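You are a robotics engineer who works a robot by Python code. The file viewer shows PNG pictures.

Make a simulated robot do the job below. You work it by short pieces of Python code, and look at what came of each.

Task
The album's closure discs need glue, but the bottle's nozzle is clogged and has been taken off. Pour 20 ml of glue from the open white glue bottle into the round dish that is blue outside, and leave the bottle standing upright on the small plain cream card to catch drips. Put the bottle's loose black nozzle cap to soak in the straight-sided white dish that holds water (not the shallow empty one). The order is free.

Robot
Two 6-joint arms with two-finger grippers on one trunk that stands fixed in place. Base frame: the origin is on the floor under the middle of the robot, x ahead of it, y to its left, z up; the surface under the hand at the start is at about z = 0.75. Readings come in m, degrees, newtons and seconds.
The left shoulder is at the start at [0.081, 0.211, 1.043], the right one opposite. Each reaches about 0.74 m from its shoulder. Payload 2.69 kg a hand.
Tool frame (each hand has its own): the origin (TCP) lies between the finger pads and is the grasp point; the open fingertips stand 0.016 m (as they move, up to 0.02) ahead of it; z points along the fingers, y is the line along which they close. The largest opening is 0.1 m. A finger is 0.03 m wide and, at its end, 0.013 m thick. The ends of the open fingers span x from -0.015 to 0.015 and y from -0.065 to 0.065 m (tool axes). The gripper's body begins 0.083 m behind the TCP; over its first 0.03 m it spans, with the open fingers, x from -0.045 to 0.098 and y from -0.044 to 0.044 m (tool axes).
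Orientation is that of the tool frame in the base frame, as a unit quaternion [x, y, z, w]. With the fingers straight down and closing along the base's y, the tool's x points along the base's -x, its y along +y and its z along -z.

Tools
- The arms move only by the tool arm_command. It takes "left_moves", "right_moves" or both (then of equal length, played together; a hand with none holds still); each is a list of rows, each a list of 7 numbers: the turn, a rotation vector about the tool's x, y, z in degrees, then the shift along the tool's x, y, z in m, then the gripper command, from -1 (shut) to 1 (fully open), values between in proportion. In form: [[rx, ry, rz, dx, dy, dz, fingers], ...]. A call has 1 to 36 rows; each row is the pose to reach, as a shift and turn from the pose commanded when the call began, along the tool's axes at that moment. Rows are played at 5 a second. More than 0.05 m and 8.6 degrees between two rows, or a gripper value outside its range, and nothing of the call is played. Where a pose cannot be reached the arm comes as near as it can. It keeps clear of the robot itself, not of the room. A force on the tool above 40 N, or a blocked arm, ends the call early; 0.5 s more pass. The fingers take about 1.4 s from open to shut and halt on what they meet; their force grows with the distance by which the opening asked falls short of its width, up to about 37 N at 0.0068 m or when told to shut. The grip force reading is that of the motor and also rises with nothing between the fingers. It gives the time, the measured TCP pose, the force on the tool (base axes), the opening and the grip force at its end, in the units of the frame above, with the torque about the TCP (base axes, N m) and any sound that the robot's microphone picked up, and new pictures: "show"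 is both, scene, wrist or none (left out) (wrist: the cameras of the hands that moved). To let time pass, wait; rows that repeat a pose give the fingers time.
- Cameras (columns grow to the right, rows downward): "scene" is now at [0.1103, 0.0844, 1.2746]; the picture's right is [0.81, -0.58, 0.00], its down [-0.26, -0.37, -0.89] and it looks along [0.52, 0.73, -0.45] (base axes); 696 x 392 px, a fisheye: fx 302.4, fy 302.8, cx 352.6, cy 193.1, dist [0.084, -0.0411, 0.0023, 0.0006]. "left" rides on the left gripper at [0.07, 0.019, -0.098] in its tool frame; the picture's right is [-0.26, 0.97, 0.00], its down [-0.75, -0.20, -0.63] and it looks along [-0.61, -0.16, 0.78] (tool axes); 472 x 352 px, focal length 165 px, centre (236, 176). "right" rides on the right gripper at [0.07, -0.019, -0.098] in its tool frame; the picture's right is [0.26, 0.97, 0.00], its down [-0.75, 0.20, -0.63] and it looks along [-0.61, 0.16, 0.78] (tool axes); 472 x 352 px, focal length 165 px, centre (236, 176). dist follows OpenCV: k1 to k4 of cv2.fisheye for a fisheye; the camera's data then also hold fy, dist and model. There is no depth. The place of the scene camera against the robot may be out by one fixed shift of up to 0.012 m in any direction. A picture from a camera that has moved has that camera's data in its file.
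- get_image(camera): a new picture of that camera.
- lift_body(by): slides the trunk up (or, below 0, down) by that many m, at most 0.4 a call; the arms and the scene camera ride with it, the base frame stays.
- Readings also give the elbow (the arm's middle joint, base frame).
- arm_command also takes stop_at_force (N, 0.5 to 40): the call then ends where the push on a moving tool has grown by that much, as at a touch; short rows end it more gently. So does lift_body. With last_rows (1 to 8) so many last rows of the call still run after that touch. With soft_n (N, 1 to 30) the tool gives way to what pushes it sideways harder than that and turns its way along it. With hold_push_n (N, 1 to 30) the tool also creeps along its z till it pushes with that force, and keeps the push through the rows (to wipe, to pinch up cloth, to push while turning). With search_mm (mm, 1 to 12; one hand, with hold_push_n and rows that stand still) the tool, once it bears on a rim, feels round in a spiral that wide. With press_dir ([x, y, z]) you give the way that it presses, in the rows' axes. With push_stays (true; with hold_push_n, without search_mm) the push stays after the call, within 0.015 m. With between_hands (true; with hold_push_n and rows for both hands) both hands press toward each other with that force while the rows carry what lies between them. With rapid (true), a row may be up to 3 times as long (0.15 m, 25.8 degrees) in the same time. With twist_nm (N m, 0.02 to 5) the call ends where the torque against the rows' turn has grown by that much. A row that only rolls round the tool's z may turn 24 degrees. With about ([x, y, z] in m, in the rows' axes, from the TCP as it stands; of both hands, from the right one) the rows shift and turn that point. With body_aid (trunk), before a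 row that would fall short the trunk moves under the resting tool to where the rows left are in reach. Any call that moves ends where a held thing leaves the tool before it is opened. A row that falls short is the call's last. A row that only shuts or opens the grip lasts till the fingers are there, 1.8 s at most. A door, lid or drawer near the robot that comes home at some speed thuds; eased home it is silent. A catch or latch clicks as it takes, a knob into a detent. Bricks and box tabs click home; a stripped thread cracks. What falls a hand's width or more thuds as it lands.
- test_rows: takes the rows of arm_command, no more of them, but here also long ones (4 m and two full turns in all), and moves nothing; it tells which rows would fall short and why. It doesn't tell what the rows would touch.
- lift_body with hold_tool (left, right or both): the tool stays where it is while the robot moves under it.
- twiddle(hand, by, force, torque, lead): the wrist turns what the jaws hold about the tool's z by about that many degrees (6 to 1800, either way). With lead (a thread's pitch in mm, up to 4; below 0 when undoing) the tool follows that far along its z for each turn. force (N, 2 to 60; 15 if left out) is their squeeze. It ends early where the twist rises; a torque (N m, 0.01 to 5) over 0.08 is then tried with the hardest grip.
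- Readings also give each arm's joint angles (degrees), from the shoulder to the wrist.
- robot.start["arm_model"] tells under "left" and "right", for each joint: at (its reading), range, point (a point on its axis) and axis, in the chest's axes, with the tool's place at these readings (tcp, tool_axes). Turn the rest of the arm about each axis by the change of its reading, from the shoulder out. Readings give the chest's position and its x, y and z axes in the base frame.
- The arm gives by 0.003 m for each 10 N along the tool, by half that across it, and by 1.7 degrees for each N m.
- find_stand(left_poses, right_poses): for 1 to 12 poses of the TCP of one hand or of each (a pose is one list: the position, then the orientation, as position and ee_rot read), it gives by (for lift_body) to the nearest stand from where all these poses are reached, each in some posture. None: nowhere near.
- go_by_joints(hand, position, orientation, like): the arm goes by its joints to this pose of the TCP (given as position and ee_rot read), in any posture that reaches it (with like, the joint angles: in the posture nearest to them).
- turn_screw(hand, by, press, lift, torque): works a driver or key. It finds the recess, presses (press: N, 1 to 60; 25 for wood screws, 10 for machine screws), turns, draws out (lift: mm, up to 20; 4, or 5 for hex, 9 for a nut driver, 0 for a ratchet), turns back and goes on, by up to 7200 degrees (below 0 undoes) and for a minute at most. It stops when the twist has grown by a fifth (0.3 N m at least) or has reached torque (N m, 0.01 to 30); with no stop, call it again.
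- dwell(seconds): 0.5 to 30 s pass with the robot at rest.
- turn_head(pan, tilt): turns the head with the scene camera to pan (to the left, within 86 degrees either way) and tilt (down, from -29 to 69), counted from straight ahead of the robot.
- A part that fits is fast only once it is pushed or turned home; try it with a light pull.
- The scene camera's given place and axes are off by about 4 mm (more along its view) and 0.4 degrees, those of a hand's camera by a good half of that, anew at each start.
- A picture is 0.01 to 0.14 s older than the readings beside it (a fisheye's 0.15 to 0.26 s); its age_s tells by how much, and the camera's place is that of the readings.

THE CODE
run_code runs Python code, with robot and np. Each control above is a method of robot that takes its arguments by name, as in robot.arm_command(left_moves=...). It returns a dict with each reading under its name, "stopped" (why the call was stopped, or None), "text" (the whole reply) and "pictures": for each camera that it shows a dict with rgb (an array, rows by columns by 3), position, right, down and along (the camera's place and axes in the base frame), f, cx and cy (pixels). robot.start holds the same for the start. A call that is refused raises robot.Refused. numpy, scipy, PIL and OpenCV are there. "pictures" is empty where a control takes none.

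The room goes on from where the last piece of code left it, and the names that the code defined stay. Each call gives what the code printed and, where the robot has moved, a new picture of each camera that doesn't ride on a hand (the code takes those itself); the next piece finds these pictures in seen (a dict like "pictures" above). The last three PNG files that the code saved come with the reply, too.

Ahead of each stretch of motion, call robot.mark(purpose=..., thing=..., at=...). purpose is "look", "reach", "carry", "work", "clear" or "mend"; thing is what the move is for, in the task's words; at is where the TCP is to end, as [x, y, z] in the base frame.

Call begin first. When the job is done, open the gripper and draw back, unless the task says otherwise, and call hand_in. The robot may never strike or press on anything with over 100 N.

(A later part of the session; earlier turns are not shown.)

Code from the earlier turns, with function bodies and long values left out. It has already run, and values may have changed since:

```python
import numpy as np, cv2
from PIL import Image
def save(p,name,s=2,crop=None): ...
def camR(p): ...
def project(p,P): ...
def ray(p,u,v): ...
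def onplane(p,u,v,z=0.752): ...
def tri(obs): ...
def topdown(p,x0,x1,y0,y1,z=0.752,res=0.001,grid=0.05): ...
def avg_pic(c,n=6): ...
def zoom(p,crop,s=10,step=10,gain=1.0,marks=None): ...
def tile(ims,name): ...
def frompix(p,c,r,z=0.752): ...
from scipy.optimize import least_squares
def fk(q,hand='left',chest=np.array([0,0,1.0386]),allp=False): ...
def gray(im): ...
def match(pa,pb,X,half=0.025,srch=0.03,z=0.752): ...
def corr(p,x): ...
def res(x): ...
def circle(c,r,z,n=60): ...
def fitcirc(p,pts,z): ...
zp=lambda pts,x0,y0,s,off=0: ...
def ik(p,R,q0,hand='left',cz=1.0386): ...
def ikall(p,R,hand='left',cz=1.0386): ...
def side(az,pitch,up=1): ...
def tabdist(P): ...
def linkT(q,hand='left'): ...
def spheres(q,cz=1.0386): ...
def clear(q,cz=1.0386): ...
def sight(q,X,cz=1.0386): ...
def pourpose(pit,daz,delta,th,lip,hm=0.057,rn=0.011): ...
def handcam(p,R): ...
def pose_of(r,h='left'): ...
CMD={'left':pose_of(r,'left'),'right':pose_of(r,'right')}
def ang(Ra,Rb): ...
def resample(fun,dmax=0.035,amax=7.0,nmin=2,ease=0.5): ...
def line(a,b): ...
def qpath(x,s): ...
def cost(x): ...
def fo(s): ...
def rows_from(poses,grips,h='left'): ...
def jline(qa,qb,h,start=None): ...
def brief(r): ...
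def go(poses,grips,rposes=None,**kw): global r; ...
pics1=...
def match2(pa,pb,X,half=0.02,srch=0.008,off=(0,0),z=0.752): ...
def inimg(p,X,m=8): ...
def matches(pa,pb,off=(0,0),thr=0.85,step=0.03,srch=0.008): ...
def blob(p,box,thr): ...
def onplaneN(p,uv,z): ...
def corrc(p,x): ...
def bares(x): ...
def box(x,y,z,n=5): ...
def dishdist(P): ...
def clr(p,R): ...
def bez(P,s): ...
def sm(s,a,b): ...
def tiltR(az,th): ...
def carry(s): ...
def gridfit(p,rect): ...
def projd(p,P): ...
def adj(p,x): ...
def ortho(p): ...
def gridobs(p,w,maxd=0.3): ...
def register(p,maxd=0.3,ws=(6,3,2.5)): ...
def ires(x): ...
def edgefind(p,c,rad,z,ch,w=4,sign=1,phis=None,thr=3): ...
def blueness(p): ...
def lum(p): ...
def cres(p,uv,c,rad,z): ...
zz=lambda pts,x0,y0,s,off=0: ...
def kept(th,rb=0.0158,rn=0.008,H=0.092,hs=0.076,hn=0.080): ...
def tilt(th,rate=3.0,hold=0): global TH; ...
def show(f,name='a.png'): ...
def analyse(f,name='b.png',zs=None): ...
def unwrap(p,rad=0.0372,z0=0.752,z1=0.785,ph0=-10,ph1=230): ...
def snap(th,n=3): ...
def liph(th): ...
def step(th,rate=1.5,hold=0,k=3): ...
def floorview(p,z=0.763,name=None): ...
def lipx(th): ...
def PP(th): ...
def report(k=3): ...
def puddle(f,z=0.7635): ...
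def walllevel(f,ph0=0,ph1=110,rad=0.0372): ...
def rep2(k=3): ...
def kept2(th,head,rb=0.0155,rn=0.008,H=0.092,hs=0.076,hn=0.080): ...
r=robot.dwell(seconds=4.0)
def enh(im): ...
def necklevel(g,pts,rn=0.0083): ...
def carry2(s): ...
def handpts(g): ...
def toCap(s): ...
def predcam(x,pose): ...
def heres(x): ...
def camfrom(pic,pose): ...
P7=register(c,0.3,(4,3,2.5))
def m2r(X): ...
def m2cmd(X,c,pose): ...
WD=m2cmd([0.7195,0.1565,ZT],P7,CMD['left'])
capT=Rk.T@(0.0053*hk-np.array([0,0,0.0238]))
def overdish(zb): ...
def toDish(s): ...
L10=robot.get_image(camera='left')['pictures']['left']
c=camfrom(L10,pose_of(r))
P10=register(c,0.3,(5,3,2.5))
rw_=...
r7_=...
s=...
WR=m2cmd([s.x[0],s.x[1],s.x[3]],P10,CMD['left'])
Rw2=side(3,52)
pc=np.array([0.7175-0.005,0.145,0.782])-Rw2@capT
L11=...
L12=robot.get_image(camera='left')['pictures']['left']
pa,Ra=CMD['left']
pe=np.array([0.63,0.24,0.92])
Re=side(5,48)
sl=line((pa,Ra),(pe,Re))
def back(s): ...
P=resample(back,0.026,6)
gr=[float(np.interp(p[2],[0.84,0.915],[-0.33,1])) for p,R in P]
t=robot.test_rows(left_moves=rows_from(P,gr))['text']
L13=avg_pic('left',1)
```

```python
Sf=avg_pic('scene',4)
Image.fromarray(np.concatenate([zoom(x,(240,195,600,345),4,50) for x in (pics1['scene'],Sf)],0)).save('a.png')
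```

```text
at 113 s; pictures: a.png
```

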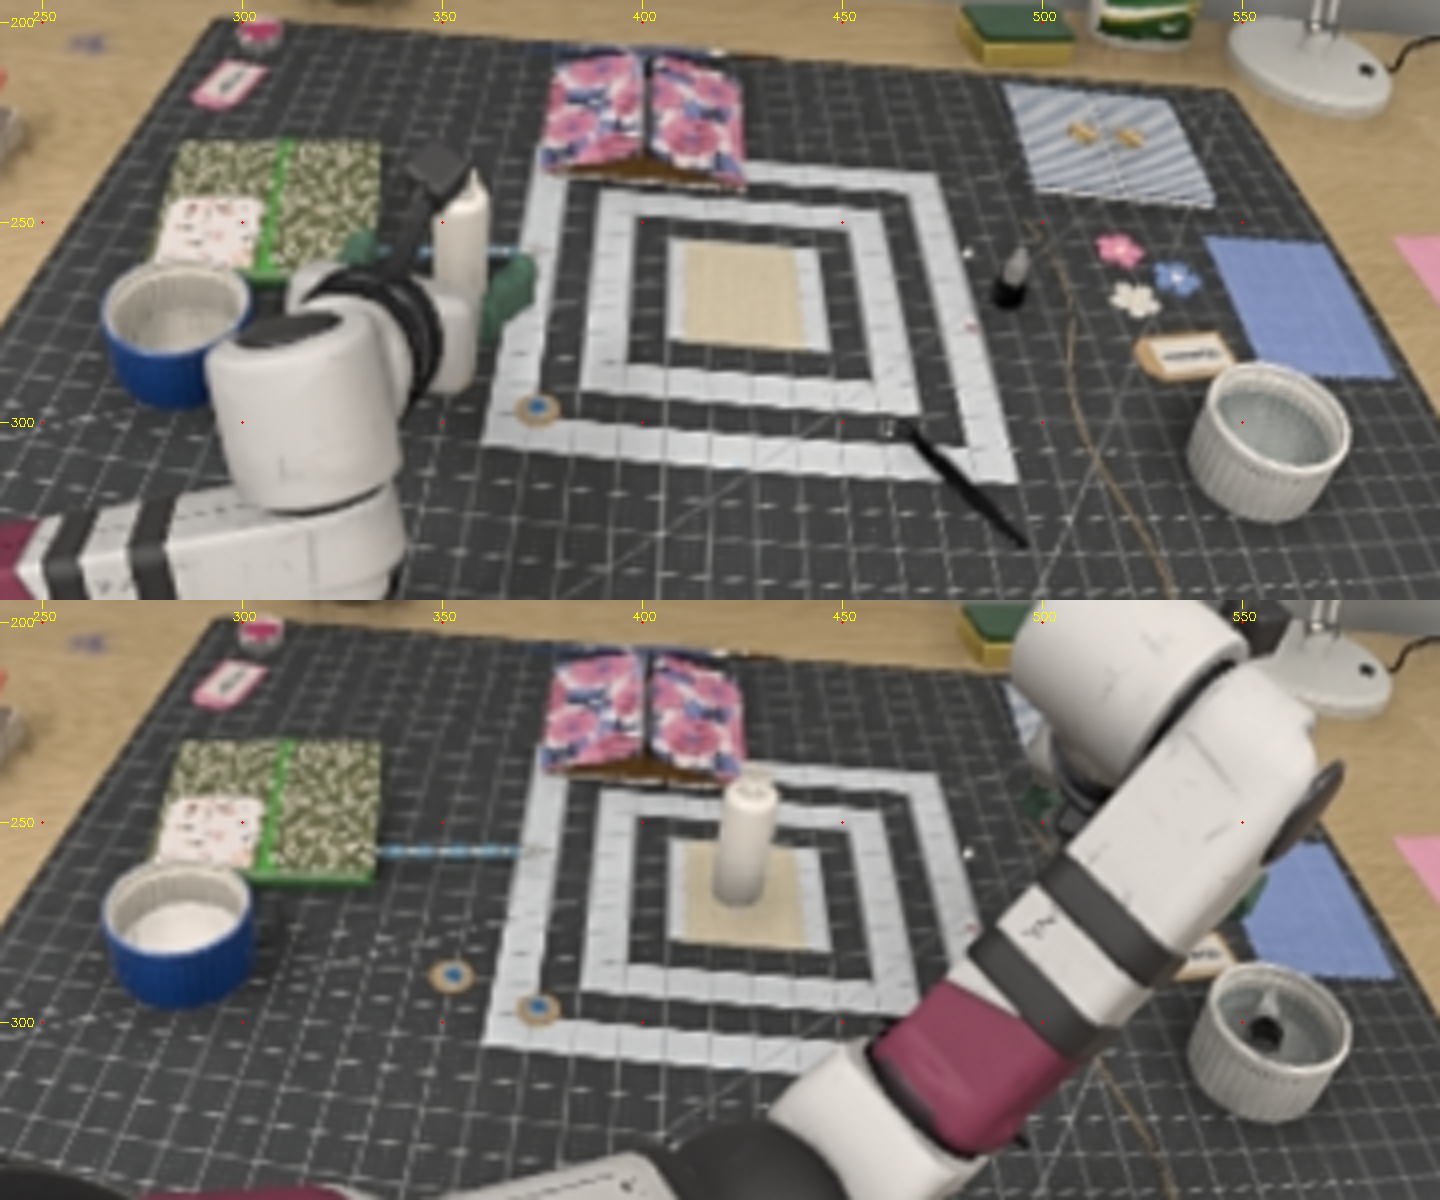

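Request:
hand_in()

```text
Handed in.
```

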